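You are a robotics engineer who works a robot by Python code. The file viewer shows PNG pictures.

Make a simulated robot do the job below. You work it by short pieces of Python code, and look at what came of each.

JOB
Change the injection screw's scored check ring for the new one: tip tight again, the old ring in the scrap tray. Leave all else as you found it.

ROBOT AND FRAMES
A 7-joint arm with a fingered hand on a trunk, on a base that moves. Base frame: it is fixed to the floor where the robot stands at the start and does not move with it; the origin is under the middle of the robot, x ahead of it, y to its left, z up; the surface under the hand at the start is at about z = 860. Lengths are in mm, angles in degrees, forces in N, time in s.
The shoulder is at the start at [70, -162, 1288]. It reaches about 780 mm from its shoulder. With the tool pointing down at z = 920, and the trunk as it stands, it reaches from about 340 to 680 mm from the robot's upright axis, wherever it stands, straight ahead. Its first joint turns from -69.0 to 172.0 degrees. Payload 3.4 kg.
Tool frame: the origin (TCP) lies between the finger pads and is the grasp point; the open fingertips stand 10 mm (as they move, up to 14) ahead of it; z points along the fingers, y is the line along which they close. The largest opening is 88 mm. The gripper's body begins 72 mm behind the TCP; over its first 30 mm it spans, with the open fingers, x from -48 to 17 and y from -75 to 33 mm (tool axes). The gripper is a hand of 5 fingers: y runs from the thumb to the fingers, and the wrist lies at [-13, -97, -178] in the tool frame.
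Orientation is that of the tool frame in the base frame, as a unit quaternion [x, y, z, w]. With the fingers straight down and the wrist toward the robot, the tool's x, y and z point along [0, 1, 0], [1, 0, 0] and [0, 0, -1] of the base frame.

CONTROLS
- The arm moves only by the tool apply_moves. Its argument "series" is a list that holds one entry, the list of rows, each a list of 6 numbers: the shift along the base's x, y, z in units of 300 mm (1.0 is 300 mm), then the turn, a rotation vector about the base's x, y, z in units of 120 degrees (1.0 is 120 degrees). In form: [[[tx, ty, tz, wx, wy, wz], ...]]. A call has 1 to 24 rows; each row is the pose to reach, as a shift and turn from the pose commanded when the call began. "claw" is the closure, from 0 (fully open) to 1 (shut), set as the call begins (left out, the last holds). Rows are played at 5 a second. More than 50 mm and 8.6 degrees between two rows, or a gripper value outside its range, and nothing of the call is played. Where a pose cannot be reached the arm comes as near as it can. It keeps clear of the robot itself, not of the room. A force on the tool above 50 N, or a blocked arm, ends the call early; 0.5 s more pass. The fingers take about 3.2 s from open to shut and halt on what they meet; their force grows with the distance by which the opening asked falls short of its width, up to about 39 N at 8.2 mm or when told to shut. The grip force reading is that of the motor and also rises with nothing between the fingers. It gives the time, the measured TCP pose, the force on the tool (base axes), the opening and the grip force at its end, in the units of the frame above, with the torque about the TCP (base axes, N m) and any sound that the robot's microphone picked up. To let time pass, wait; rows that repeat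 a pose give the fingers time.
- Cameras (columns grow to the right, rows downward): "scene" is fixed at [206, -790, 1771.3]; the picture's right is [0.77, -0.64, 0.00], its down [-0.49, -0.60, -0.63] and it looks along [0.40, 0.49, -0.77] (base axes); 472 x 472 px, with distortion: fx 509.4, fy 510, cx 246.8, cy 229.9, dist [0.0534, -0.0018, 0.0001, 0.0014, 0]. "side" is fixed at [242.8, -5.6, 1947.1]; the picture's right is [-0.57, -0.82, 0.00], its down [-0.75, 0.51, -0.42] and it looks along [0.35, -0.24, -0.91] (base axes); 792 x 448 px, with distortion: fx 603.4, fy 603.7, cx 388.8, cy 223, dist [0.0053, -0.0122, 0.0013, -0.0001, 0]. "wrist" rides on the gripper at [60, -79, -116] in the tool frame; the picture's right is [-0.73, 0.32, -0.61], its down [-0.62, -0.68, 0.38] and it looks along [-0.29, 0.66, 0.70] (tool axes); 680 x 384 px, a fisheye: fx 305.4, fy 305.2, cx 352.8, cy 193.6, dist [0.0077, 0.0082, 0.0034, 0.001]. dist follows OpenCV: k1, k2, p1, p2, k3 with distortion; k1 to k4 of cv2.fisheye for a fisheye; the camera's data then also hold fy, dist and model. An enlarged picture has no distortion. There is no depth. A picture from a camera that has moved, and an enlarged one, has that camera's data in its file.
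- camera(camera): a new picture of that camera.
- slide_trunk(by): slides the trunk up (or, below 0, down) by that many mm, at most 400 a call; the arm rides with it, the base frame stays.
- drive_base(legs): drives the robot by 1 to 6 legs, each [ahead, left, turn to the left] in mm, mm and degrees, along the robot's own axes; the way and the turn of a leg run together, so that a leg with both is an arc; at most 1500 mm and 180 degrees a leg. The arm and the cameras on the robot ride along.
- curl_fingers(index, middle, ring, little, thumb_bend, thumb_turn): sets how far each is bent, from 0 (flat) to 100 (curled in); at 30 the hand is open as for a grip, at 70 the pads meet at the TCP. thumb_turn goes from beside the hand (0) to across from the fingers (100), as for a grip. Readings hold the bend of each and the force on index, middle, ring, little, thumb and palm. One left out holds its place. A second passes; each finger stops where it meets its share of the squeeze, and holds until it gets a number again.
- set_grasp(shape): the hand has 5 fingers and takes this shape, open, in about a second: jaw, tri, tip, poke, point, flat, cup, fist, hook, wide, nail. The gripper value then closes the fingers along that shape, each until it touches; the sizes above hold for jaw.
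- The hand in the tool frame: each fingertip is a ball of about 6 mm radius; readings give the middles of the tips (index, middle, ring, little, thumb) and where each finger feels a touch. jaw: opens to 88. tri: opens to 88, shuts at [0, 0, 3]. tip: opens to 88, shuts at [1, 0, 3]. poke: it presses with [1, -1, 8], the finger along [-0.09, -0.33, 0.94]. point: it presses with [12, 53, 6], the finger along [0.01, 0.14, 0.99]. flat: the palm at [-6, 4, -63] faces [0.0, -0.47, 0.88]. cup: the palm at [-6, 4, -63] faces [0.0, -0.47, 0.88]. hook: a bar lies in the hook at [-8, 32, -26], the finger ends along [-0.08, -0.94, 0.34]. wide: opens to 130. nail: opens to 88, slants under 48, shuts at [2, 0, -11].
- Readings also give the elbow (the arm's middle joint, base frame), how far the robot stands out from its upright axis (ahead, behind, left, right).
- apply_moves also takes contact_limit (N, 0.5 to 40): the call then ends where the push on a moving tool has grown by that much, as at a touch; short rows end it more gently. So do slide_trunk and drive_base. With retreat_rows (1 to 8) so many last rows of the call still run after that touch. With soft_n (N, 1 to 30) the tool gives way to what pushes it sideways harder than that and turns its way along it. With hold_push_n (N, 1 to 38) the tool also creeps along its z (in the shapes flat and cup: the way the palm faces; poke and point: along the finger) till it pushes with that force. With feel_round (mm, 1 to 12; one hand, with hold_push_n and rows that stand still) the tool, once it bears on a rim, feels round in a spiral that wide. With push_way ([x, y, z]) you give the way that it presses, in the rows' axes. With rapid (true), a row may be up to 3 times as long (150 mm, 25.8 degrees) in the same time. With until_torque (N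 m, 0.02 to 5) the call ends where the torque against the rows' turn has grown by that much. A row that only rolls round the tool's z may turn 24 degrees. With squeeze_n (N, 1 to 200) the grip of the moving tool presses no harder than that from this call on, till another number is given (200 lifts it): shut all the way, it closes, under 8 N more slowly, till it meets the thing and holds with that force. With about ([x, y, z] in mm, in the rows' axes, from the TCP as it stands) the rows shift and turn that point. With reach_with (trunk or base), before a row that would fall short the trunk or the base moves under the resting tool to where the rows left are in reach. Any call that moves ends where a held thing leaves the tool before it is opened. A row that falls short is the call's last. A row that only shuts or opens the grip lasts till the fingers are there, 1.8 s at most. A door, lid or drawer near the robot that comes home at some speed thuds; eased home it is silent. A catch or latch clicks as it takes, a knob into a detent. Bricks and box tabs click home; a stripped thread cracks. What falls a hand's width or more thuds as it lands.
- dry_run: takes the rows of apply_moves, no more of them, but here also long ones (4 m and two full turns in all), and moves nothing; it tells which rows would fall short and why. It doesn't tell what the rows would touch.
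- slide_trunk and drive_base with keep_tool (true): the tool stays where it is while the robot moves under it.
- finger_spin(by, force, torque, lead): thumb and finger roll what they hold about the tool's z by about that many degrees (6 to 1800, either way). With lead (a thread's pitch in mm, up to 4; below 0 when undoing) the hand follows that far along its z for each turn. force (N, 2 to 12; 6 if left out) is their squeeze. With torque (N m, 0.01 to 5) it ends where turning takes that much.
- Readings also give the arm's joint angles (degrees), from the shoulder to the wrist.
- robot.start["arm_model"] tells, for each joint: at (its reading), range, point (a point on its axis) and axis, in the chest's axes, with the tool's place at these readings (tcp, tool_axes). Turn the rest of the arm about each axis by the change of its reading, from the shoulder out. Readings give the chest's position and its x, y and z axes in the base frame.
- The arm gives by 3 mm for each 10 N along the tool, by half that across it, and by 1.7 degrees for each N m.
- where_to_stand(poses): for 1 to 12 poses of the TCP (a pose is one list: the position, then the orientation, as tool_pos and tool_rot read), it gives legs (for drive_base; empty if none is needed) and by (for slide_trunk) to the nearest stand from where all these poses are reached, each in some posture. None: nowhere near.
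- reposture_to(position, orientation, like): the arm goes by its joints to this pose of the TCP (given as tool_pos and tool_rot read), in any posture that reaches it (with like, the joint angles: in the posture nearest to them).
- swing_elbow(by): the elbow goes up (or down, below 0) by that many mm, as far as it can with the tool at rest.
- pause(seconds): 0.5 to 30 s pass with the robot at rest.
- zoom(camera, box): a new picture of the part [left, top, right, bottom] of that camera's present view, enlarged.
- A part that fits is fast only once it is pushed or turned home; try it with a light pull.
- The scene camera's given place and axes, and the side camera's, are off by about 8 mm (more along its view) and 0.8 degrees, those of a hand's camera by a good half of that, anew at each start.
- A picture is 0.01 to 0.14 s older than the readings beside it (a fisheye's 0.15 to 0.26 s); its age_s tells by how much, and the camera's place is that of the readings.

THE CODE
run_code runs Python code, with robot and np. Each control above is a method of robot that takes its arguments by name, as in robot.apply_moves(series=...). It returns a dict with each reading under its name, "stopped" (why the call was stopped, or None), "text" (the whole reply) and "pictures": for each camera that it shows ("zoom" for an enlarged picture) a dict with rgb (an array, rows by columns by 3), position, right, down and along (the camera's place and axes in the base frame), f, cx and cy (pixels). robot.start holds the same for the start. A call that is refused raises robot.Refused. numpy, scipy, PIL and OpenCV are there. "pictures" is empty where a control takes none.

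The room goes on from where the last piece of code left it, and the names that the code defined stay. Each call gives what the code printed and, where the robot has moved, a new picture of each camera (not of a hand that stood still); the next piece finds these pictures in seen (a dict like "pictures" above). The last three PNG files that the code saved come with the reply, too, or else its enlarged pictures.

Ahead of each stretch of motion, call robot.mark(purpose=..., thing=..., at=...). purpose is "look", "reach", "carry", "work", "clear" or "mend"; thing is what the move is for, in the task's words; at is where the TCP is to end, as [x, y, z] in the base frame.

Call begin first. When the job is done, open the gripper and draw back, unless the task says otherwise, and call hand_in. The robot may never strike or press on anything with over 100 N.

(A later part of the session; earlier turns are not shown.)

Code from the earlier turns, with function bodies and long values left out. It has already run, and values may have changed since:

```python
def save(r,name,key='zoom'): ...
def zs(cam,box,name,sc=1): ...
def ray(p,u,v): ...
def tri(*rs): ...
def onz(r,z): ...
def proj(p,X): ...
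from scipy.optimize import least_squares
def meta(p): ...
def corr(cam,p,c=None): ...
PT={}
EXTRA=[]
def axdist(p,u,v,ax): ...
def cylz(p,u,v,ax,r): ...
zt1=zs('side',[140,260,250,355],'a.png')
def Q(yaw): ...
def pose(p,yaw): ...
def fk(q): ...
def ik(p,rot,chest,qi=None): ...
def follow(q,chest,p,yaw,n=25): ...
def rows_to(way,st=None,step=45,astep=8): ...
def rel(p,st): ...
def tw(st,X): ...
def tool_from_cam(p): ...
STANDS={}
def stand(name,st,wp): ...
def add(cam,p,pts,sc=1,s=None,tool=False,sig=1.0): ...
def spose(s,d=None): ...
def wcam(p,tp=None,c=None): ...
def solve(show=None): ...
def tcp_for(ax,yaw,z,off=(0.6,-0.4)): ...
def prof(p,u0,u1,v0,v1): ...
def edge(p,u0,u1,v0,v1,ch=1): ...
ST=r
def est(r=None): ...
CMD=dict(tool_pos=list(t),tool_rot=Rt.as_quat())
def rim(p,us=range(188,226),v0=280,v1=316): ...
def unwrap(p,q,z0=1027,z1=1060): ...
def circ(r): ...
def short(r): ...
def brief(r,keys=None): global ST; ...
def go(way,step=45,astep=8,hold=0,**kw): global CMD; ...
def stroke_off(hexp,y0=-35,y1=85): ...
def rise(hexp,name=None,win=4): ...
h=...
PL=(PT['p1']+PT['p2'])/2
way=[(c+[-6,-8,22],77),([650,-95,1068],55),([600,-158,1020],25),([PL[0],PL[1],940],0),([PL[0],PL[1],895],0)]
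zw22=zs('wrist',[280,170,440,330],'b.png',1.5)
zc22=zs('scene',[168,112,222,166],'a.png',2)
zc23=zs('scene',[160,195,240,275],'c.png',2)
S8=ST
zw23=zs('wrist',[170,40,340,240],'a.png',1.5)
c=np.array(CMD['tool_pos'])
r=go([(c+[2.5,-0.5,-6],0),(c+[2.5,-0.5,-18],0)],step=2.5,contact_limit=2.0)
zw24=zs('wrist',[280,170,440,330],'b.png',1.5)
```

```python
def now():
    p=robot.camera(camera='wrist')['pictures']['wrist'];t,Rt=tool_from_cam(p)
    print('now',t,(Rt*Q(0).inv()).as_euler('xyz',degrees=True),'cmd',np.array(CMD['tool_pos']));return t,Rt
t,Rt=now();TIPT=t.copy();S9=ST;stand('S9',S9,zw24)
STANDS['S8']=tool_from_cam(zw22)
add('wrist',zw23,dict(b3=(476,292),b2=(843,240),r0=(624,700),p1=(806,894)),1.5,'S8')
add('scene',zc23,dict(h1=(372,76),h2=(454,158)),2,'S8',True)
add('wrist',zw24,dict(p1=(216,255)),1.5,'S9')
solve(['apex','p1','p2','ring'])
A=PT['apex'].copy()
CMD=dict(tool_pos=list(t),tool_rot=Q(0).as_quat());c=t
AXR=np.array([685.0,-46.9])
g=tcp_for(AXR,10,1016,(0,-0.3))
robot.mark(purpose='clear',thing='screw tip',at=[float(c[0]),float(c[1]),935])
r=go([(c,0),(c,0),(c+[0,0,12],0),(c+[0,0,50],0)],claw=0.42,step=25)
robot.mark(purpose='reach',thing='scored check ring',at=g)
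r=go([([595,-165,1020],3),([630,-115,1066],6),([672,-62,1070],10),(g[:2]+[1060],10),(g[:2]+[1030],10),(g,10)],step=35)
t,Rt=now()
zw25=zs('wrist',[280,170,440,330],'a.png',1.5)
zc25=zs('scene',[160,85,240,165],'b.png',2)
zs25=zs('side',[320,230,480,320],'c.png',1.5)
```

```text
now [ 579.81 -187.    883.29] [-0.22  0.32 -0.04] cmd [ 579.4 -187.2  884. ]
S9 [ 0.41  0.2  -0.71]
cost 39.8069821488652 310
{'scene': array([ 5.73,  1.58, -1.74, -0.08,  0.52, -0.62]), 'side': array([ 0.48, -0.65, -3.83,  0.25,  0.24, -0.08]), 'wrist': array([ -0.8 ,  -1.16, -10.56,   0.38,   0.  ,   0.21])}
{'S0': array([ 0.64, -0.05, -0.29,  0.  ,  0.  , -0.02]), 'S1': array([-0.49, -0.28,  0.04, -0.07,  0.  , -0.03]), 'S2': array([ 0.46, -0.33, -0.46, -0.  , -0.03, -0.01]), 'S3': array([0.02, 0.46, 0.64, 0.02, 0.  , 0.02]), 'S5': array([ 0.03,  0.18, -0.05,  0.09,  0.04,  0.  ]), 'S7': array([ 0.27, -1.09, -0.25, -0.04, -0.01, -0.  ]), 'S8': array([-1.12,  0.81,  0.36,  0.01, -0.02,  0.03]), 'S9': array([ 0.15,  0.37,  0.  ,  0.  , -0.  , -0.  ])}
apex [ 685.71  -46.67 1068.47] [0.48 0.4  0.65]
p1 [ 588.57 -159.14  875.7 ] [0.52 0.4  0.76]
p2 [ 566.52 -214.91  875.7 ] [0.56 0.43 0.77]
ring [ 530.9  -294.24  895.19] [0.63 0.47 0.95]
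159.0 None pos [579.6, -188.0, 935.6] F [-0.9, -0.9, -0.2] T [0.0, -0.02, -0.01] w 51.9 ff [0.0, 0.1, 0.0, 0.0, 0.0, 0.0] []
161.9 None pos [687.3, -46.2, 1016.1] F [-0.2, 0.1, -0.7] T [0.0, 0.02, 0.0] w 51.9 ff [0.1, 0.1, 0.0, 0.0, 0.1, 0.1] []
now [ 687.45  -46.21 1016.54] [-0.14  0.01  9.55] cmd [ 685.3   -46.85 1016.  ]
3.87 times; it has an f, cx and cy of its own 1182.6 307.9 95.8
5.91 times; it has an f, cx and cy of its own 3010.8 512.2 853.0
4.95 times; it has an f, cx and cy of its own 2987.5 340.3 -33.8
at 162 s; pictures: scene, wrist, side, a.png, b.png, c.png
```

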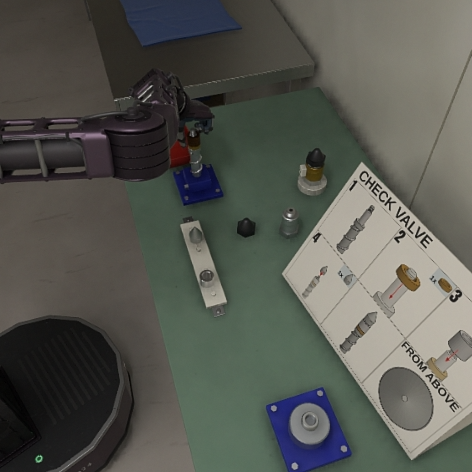

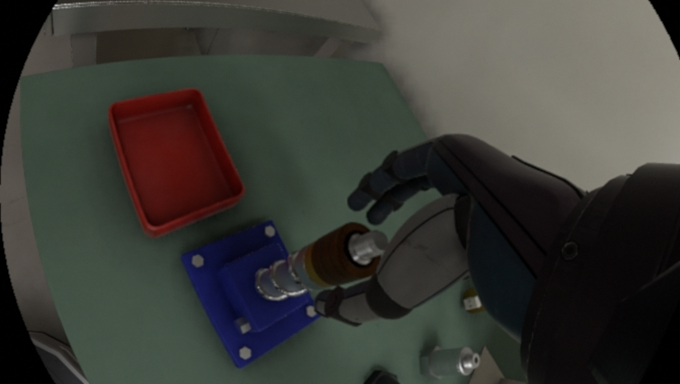

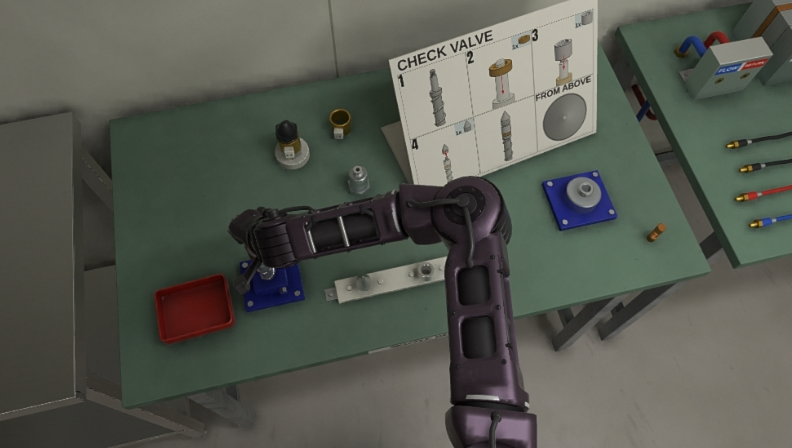

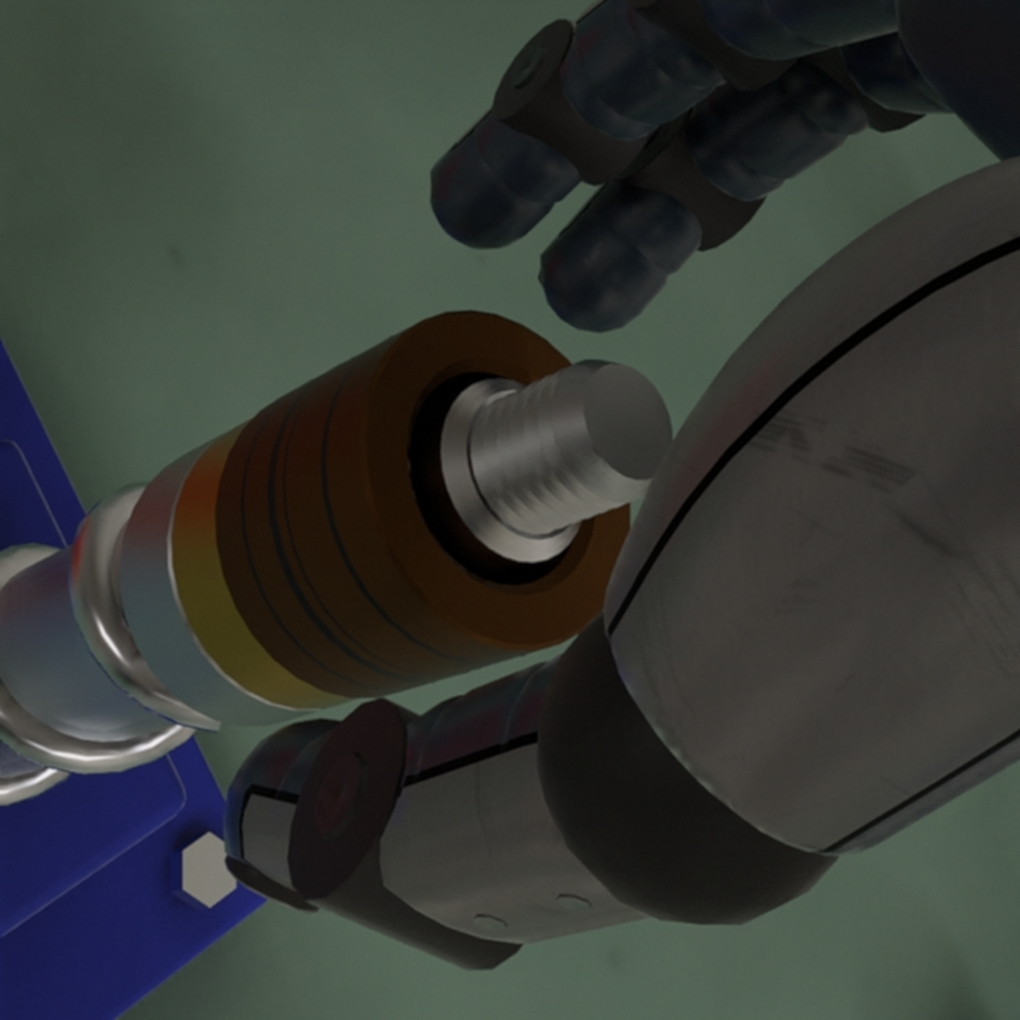

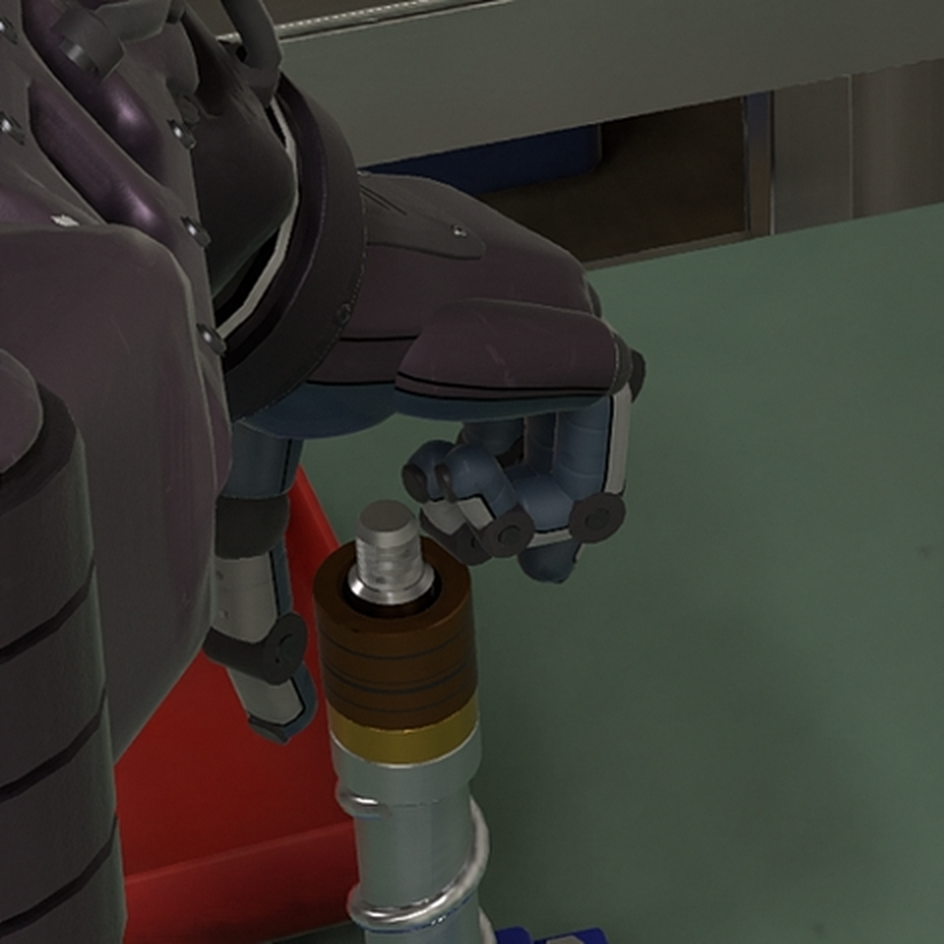

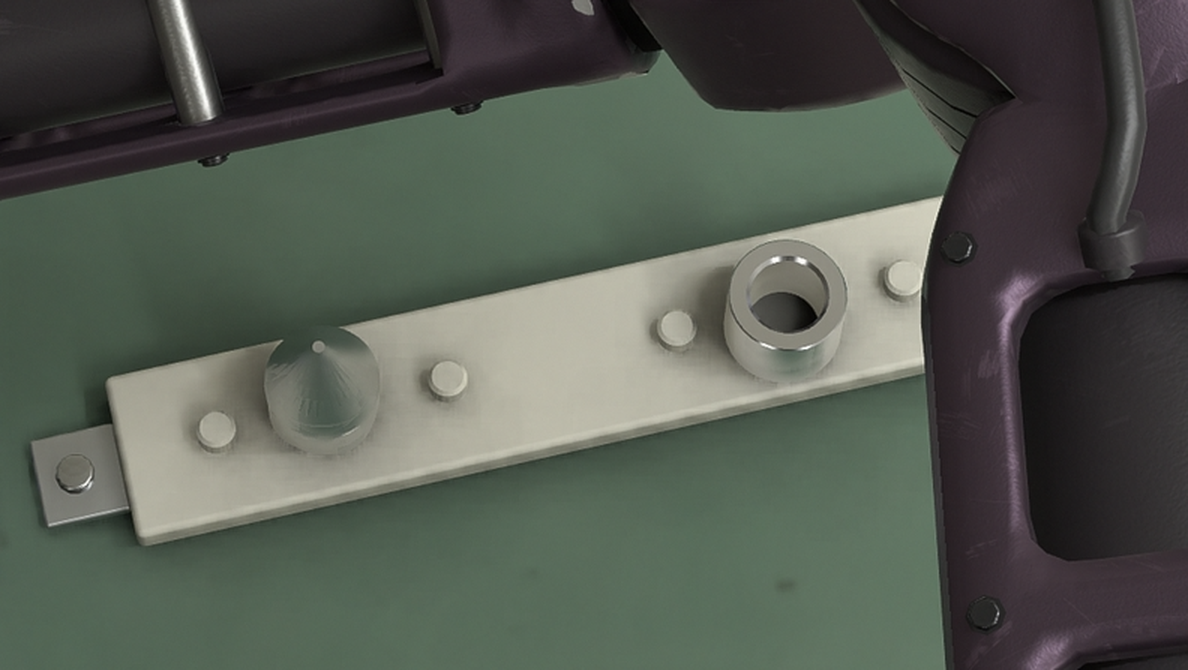

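```python
S10=ST;stand('S10',S10,zw25)
add('wrist',zw25,dict(stud=(628,421),b2=(210,869)),1.5,'S10')
add('scene',zc22,dict(stud=(434,295)),2);add('scene',zc25,dict(stud=(384,517)),2)
add('scene',zc25,dict(h2=(459,231)),2,'S10',True)
EXTRA.append(lambda P:(P['stud'][:2]-P['apex'][:2])/0.15)
solve(['apex','stud','ring'])
t,Rt=spose('S10');s_t=Rt.inv().apply(np.r_[PT['stud'][:2],1013]-t);print(t,'axis in tool',s_t)
d=Rt.apply(s_t-[0.3,-0.3,s_t[2]]);d[2]=0;print(d)
g=np.array(CMD['tool_pos'])+d
r=go([(g,10)],claw=1.0,squeeze_n=12,hold=5);circ(r)
zw26=zs('wrist',[280,170,440,330],'a.png',1.5);GR=now()[0];GRC=g.copy()
```

```text
S10 [ 0.15 -0.01  0.44]
cost 42.79183515166154 328
{'scene': array([ 5.92,  2.24, -2.14, -0.05,  0.52, -0.62]), 'side': array([ 0.31, -0.15, -3.68,  0.28,  0.24, -0.07]), 'wrist': array([ -0.77,  -1.14, -10.5 ,   0.38,  -0.  ,   0.22])}
{'S0': array([ 0.6 , -0.08, -0.27,  0.01, -0.  , -0.01]), 'S1': array([-0.47, -0.29,  0.17, -0.06,  0.01, -0.03]), 'S2': array([ 0.48, -0.34, -0.43, -0.  , -0.03, -0.01]), 'S3': array([0.07, 0.46, 0.71, 0.03, 0.01, 0.02]), 'S5': array([0.06, 0.18, 0.02, 0.09, 0.04, 0.  ]), 'S7': array([ 0.28, -1.09, -0.22, -0.04, -0.  , -0.  ]), 'S8': array([-1.07,  0.89,  0.5 , -0.01, -0.  ,  0.03]), 'S9': array([ 0.21,  0.43,  0.03,  0.  , -0.  , -0.  ]), 'S10': array([-0.19, -0.09, -0.52, -0.  , -0.03, -0.  ])}
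apex [ 685.71  -46.7  1068.6 ] [0.45 0.38 0.63]
ring [ 530.98 -294.25  895.07] [0.61 0.47 0.93]
stud [ 685.72  -46.74 1039.63] [0.46 0.39 0.64]
[ 687.18  -46.29 1015.8 ] axis in tool [-0.19 -1.52  2.8 ]
[-1.12 -0.68  0.  ]
163.6 None pos [685.0, -48.2, 1017.4] F [0.13, -0.05, 0.12] T [0.03, -0.01, 0.01] w 22.6 ff [5.3, 3.3, 0.0, 0.0, 8.8, 0.1] []
centre [ 1.39 -0.81] R 18.9 angles [ 20.18 -30.18   5.44]
3.87 times; it has an f, cx and cy of its own 1182.6 307.9 95.8
now [ 685.55  -47.71 1015.99] [-0.19 -0.07  9.6 ] cmd [ 684.18  -47.53 1016.  ]
at 164 s; pictures: scene, wrist, side, a.png
```

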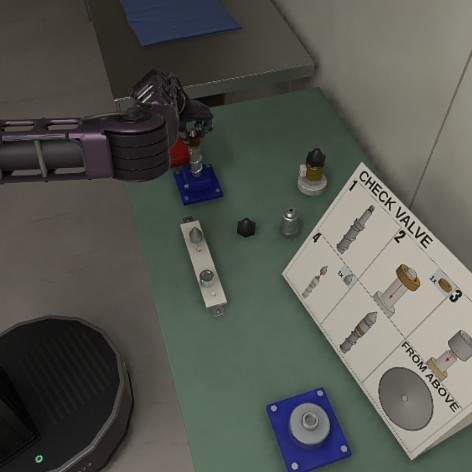

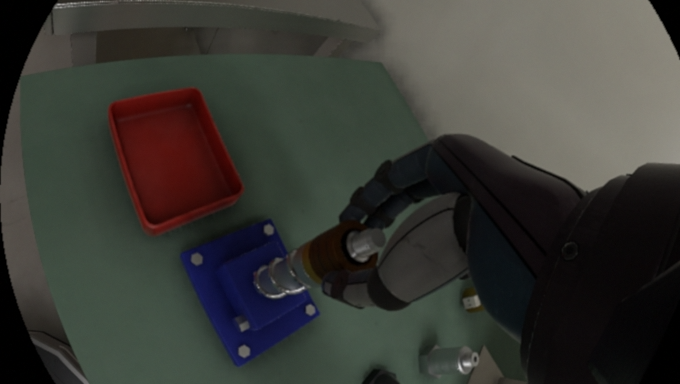

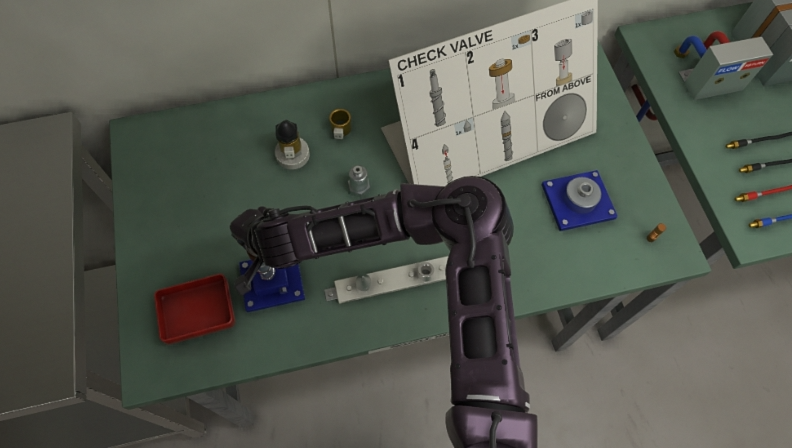

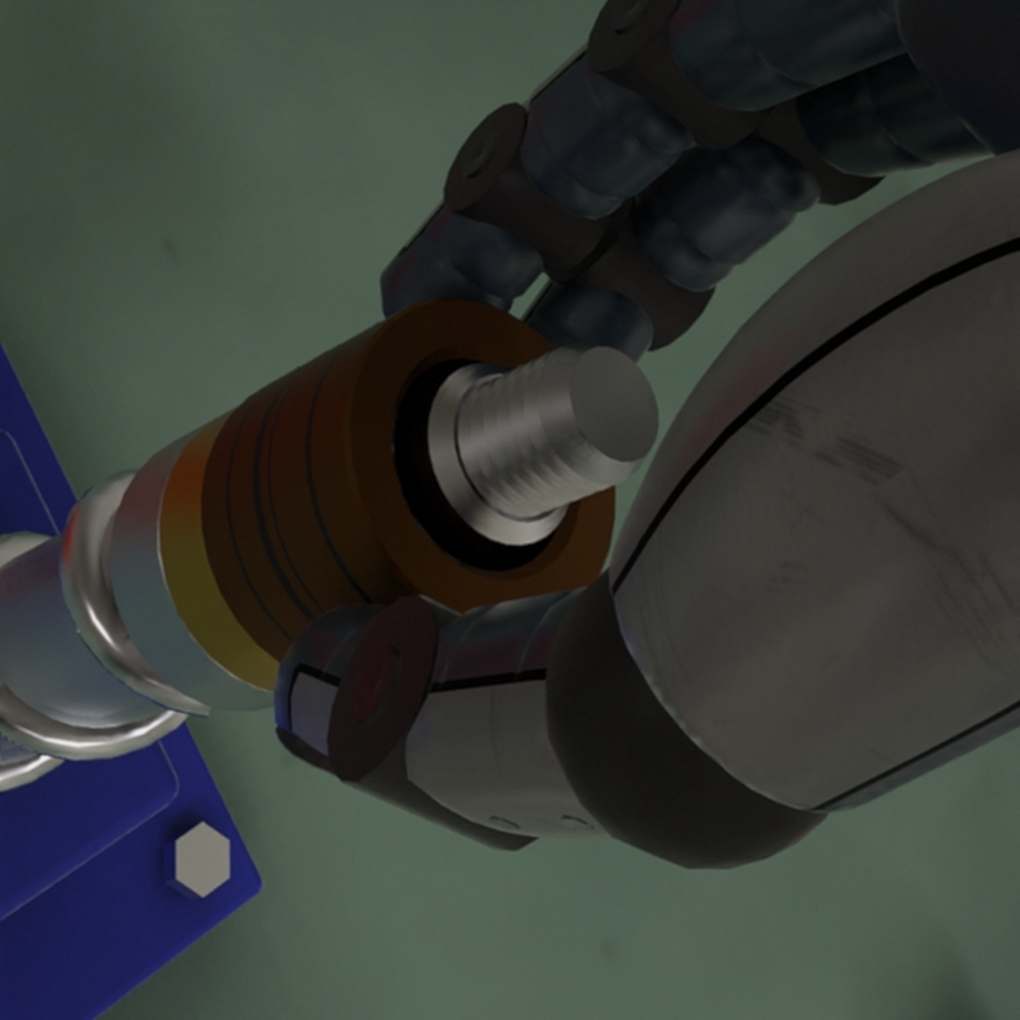

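```python
ps=corr('side',meta(zt1));T=np.mean([onz(ray(ps,*a),890) for a in [(240,375),(211,150),(526,68),(566,293)]],0);print(T)
c=np.array(CMD['tool_pos']);TT=np.array([T[0]-4,T[1],881])
way=[(c+[3,18,58],10),([700,40,1062],10),([TT[0],TT[1]-8,1010],10),([TT[0],TT[1],950],10),([TT[0],TT[1],892],10)]
print(robot.dry_run(series=[rows_to([(c+[0,0,48],10)]+way,CMD)])['text'])
robot.mark(purpose='carry',thing='scored check ring',at=[float(x) for x in TT])
r=go([(c+[0,0,48],10)],step=5,contact_limit=5)
if not r['stopped']:
    r=go(way,step=35);circ(r);print(r['joint angles'],r['elbow'])
    if not r['stopped']:
        r=go([([TT[0],TT[1],874],10)],step=2.5,contact_limit=1.5)
now()
zw27=zs('wrist',[220,130,460,370],'a.png',1.5)
zc27=zs('scene',[168,112,222,166],'b.png',2)
```

```text
[714.    96.62 890.  ]
every row is in reach
fingertips at the last pose, as now bent (base frame): [[725.0, 107.0, 890.0], [726.0, 91.0, 890.0], [707.0, 75.0, 941.0], [707.0, 66.0, 946.0], [690.0, 93.0, 891.0]]
166.0 None pos [682.4, -48.2, 1067.1] F [0.3, 0.4, 0.0] T [-0.02, 0.03, 0.0] w 20.9 ff [6.4, 5.4, 0.0, 0.1, 11.5, 0.1] []
168.7 None pos [709.1, 96.5, 894.9] F [-0.1, -0.1, 0.4] T [0.01, -0.05, -0.02] w 20.9 ff [6.5, 5.3, 0.0, 0.1, 11.4, 0.1] []
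centre [-0.74 -0.96] R 18.5 angles [ 27.42 -18.75   1.42]
[75.7, 10.8, -112.0, 70.2, 42.4, -46.9, 78.9] [487.6, -123.4, 1196.7]
170.7 stopped in row 7: the force on the tool changed by as much as was asked; the commanded pose now lies on the row's line, as far along as the tool got pos [709.3, 96.3, 881.5] F [-0.6, -0.3, -0.7] T [-0.02, 0.0, 0.02] w 21.3 ff [7.0, 5.6, 0.1, 0.0, 12.0, 0.0] []
["stopped in row 7: the force on the tool changed by as much as was asked; the commanded pose now lies on the row's line, as far along as the tool got"]
now [711.16  96.4  881.85] [-0.09  0.11  9.58] cmd [709.3  96.3 881.5]
2.37 times; it has an f, cx and cy of its own 724.4 380.4 168.5
8.75 times; it has an f, cx and cy of its own 4458.2 688.6 1028.7
at 171 s; pictures: scene, wrist, side, a.png, b.png
```

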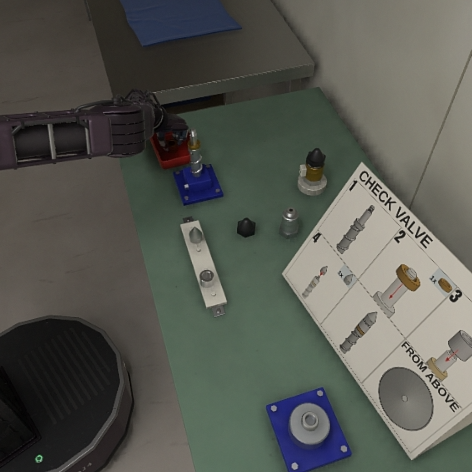

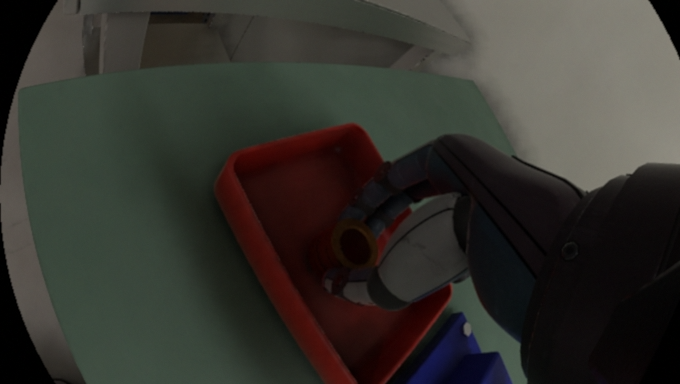

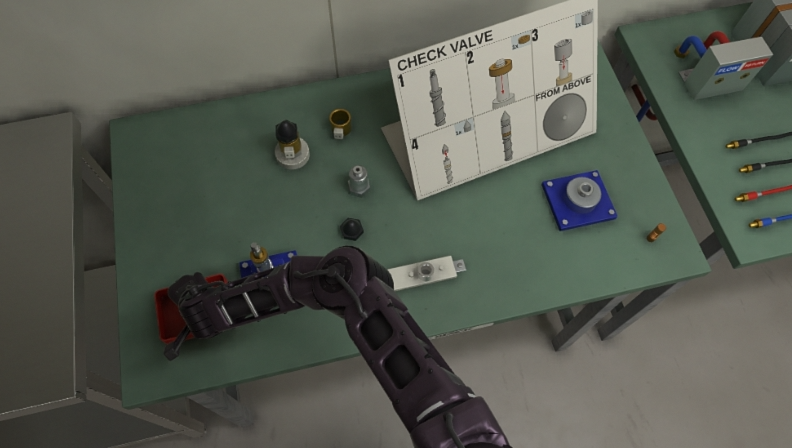

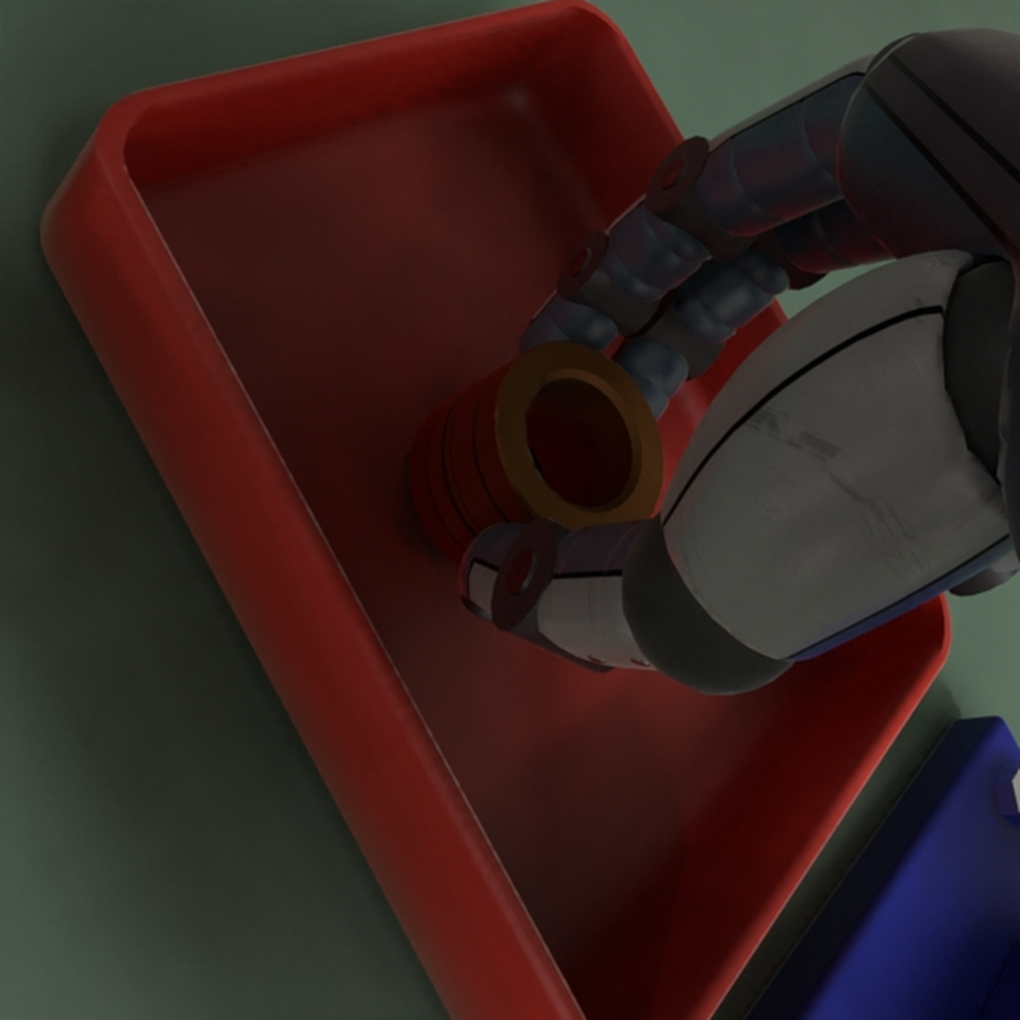

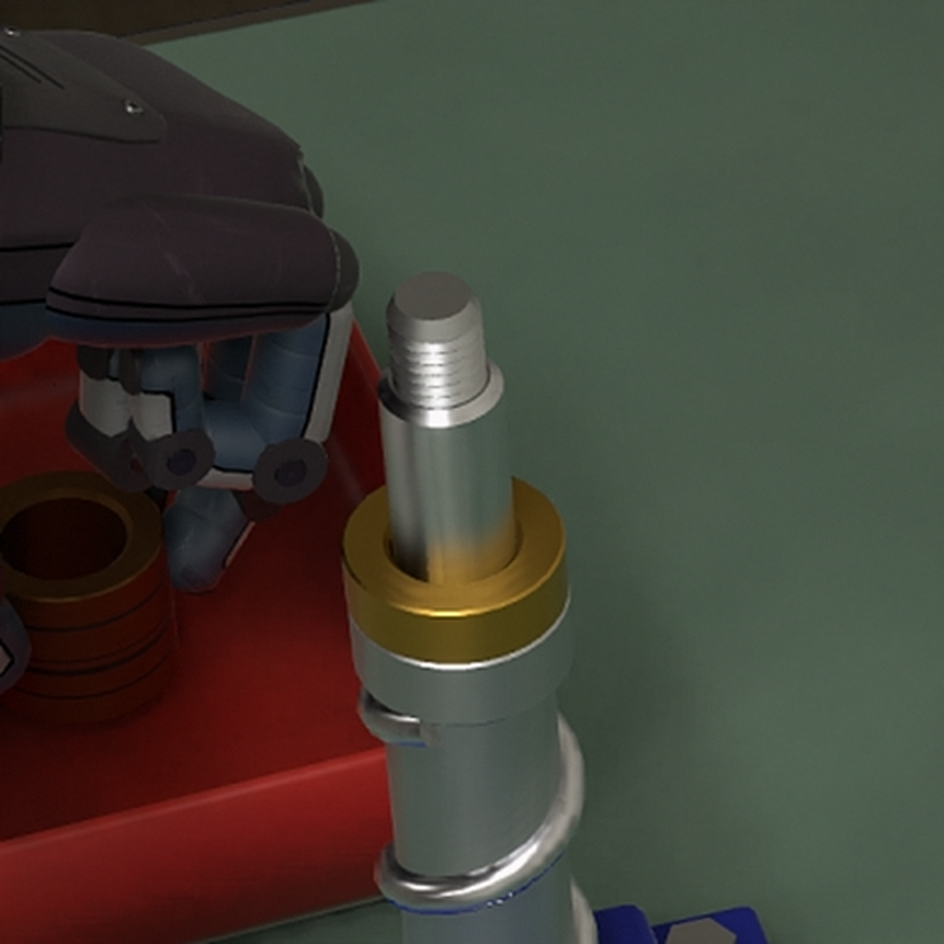

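```python
t,Rt=now();t=(t+np.array(ST['tool_pos']))/2;CMD=dict(tool_pos=list(t),tool_rot=Q(9.7).as_quat());c=t
g=tcp_for(PT['ring'],0,887.6,(0,-0.6))
way=[([660,85,965],8),([590,20,980],5),([550,-120,980],2),([535,-250,965],0),(g[:2]+[930],0),(g[:2]+[905],0),(g,0)]
print(robot.dry_run(series=[rows_to([(c+[0,0,50],10)]+way,CMD)])['text'])
robot.mark(purpose='clear',thing='scored check ring',at=[float(c[0]),float(c[1]),932])
r=go([(c,9.7),(c,9.7),(c+[0,0,12],9.7),(c+[0,0,50],9.7)],claw=0.52,step=25)
robot.mark(purpose='reach',thing='new check ring',at=g)
r=go(way,step=42,claw=0.45);print(r['joint angles'],r['elbow'])
t,Rt=now()
zw28=zs('wrist',[280,170,440,330],'a.png',1.5)
zs28=zs('side',[140,220,320,355],'b.png',1.5)
```

```text
now [711.16  96.4  881.85] [-0.09  0.11  9.58] cmd [709.3  96.3 881.5]
every row is in reach
fingertips at the last pose, as now bent (base frame): [[547.0, -286.0, 884.0], [546.0, -301.0, 885.0], [527.0, -315.0, 943.0], [526.0, -325.0, 947.0], [512.0, -294.0, 885.0]]
173.2 None pos [708.9, 95.5, 931.7] F [-0.1, 0.1, -0.9] T [0.02, -0.01, 0.01] w 42.0 ff [0.0, 0.0, 0.0, 0.0, 0.0, 0.0] []
177.7 None pos [532.0, -292.2, 886.5] F [0.8, 0.1, -0.2] T [0.03, 0.02, 0.02] w 47.4 ff [0.0, 0.0, 0.0, 0.0, 0.1, 0.1] []
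[75.1, 78.9, -120.8, 106.3, 17.9, -26.2, 79.6] [268.8, -390.3, 1246.9]
now [ 532.65 -292.41  887.55] [ 0.14  0.   -0.14] cmd [ 531.58 -294.25  887.6 ]
3.87 times; it has an f, cx and cy of its own 1182.6 307.9 95.8
3.32 times; it has an f, cx and cy of its own 2000.8 922.1 10.2
at 178 s; pictures: scene, wrist, side, a.png, b.png
```

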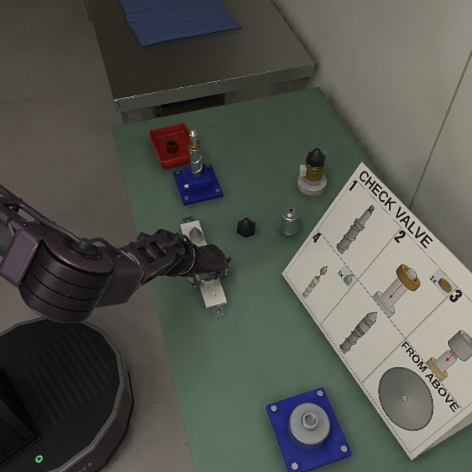

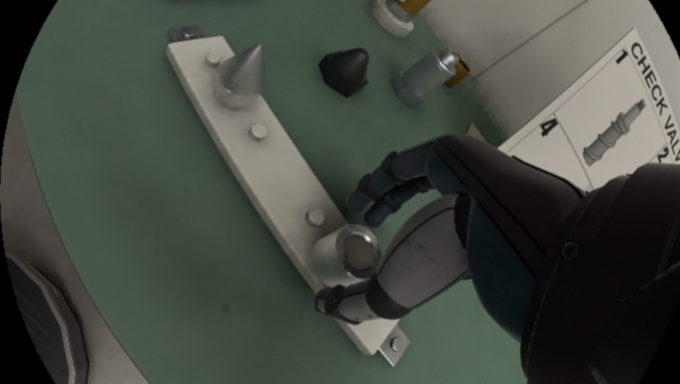

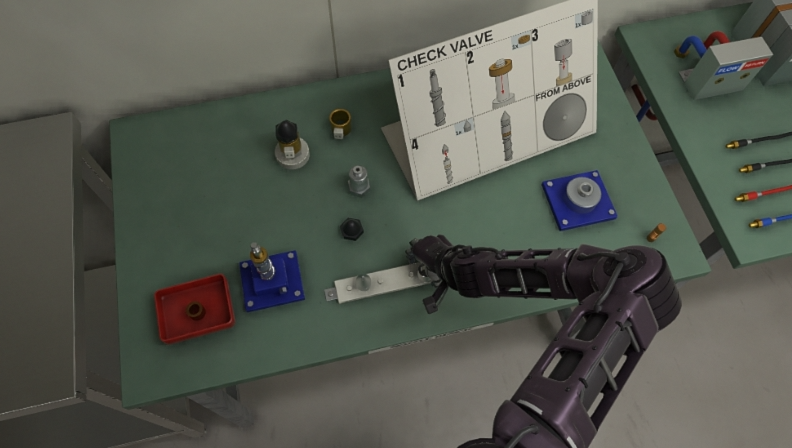

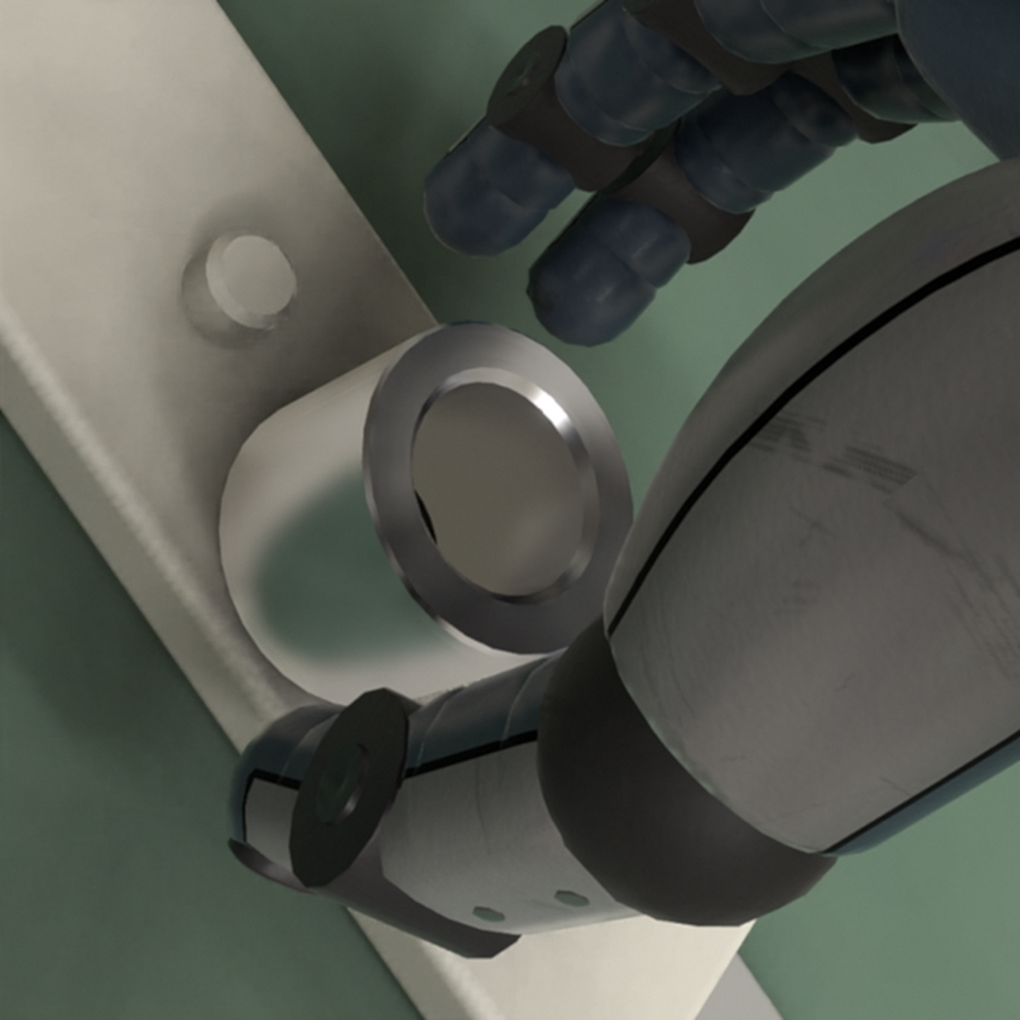

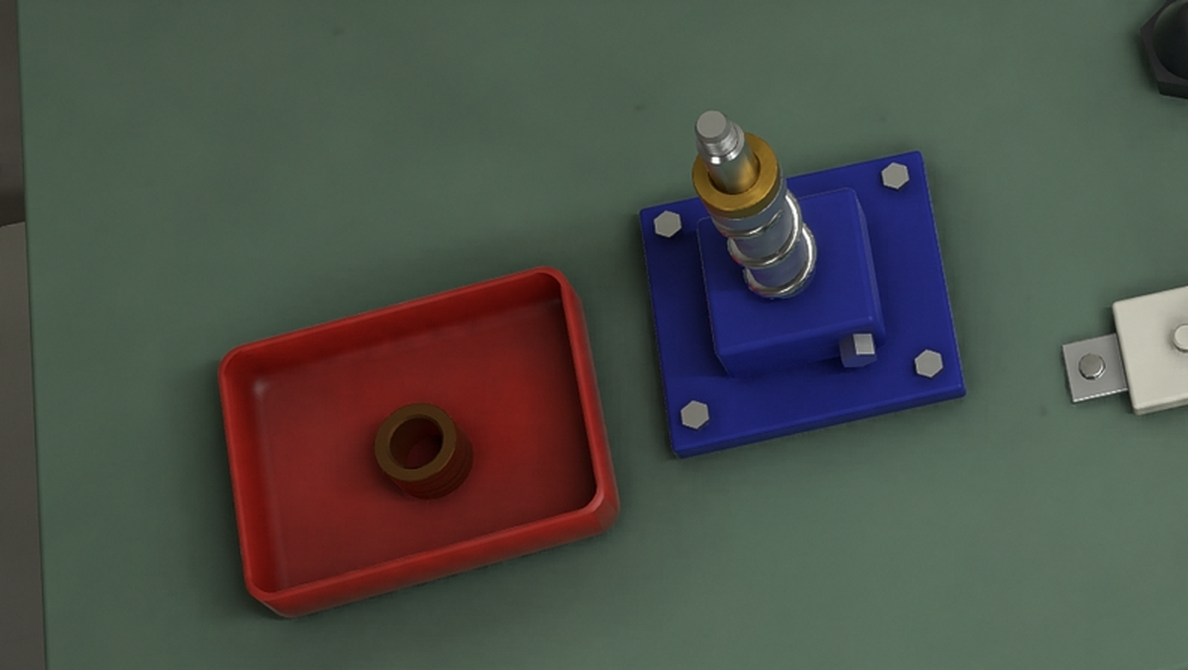

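```python
def fitcirc(p,pts,sc,r=None,z=None):
    q=wcam(p);rs=[ray(q,(u+.5)/sc-.5,(v+.5)/sc-.5) for u,v in pts]
    def f(x):
        zz=x[2] if z is None else z;rr=r if z is None else x[2]
        return [np.linalg.norm((o+d*(zz-o[2])/d[2])[:2]-x[:2])-rr for o,d in rs]
    s=least_squares(f,[0,0,5.]);print('circle',s.x,np.round(s.fun,1));return s.x
cn=fitcirc(zw28,[(367,460),(480,324),(631,510),(530,648),(387,375),(440,612),(588,395)],1.5,z=t[2]-PT['ring'][2])
cn2=fitcirc(zw28,[(367,460),(480,324),(631,510),(530,648),(387,375),(440,612),(588,395)],1.5,r=14.5)
S11=ST;stand('S11',S11,zw28)
zw29=zs('wrist',[160,15,300,155],'c.png',1.5)
d=Rt.apply([cn[0]-0.0,cn[1]+0.6,0]);d[2]=0;print(d)
g=np.array(CMD['tool_pos'])+d
r=go([(g,0)],claw=1.0,squeeze_n=12,hold=6);circ(r)
t,Rt=now();GN=t.copy();DOFF=(t+np.array(r['tool_pos']))/2-g;print(DOFF)
zw30=zs('wrist',[280,170,440,330],'a.png',1.5)
```

```text
circle [-0.78 -1.89 14.38] [ 0.2 -0.1  0.3 -0.1 -0.  -0.1 -0.1]
circle [-1.33 -1.19 -6.55] [ 0.2 -0.1  0.3 -0.1 -0.  -0.1 -0.1]
S11 [ 0.65 -0.21  1.05]
3.37 times; it has an f, cx and cy of its own 1029.1 860.5 804.9
[-1.29 -0.78  0.  ]
179.6 None pos [530.7, -294.9, 887.9] F [-0.13, 0.04, 0.15] T [0.02, -0.01, -0.01] w 19.9 ff [3.9, 4.9, 0.1, 0.0, 8.2, 0.1] []
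centre [-1.46 -1.75] R 18.6 angles [ 30.52 -16.65  -5.43]
now [ 532.69 -295.43  887.44] [ 0.04  0.02 -0.07] cmd [ 530.29 -295.03  887.6 ]
[ 1.4  -0.13  0.07]
3.87 times; it has an f, cx and cy of its own 1182.6 307.9 95.8
at 180 s; pictures: scene, wrist, side, c.png, a.png
```

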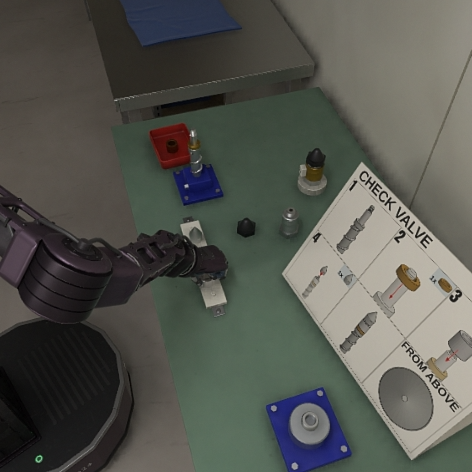

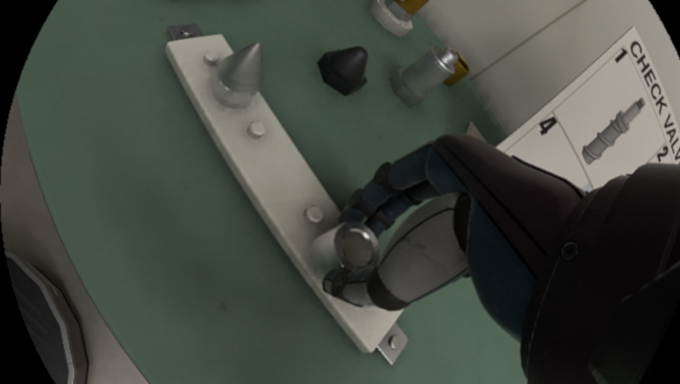

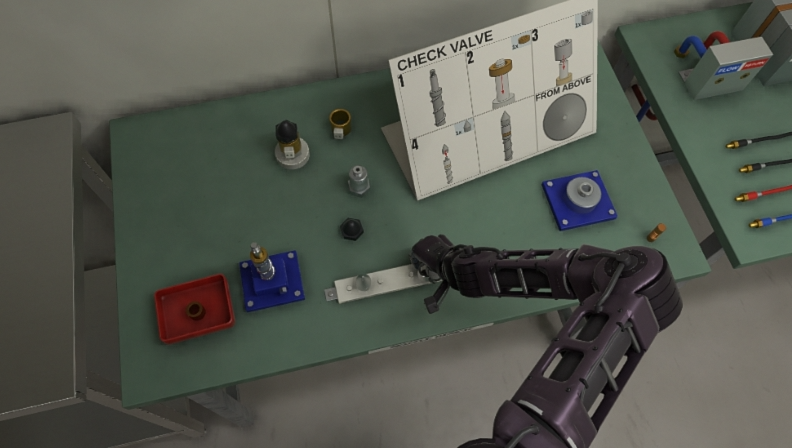

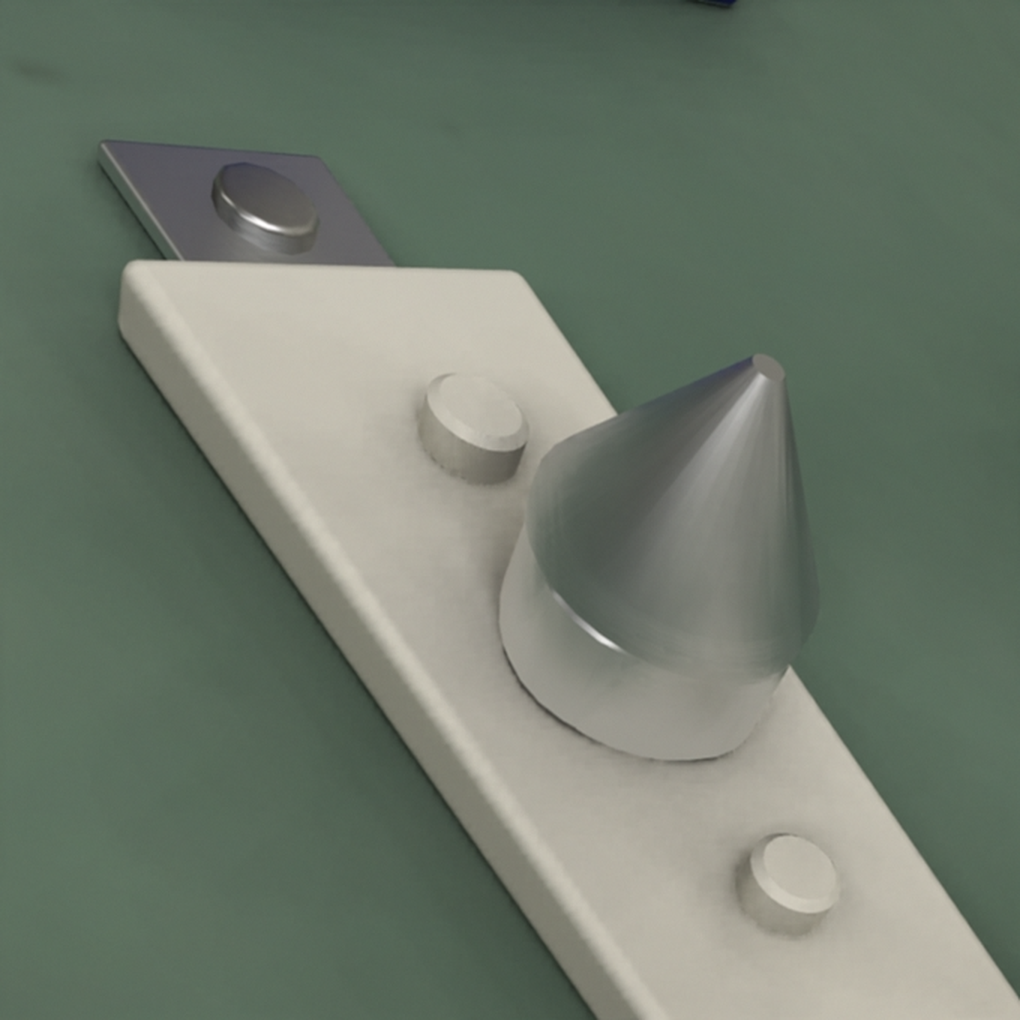

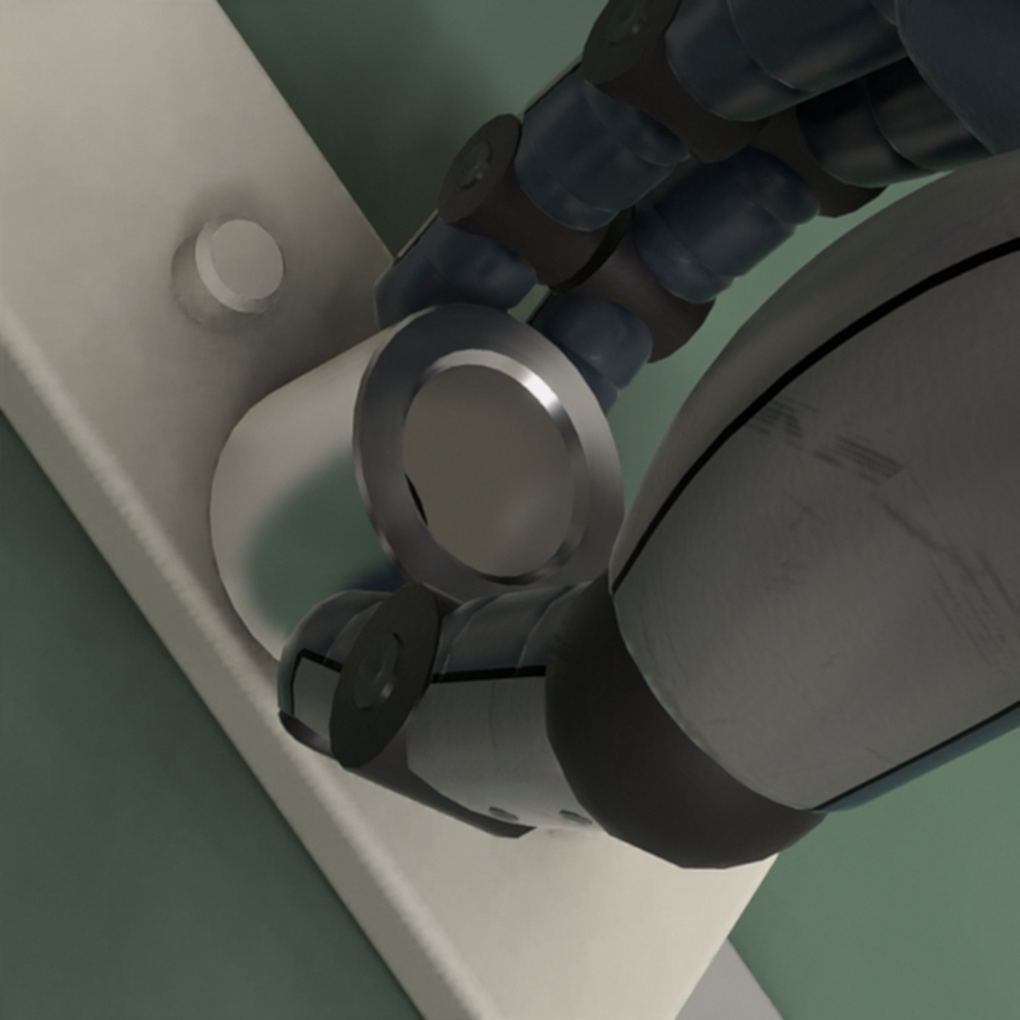

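```python
c=np.array(CMD['tool_pos']);hv=np.array([684.7,-46.9,1062])
robot.mark(purpose='carry',thing='new check ring',at=[685.5,-46.8,1016])
r=go([(c+[0,0,10],0),(c+[0,2,40],0),([555,-250,1000],2),([620,-145,1068],6),([672,-66,1080],10),(hv+[0,0,10],10),(hv,10)],step=38,hold=1);circ(r)
t,Rt=now()
zw31=zs('wrist',[250,190,410,350],'a.png',1.5)
zc31=zs('scene',[168,102,222,156],'b.png',2)
```

```text
184.0 None pos [684.5, -49.0, 1062.2] F [0.1, 0.3, -0.7] T [-0.01, 0.0, 0.0] w 20.9 ff [5.4, 6.1, 0.0, 0.0, 11.8, 0.1] []
centre [-0.22 -1.49] R 18.6 angles [ 25.52 -24.05  -0.97]
now [ 684.35  -49.79 1061.56] [-0.2  -0.18 10.31] cmd [ 684.7  -46.9 1062. ]
3.73 times; it has an f, cx and cy of its own 1139.2 440.4 13.6
8.75 times; it has an f, cx and cy of its own 4458.2 688.6 1115.6
at 184 s; pictures: scene, wrist, side, a.png, b.png
```

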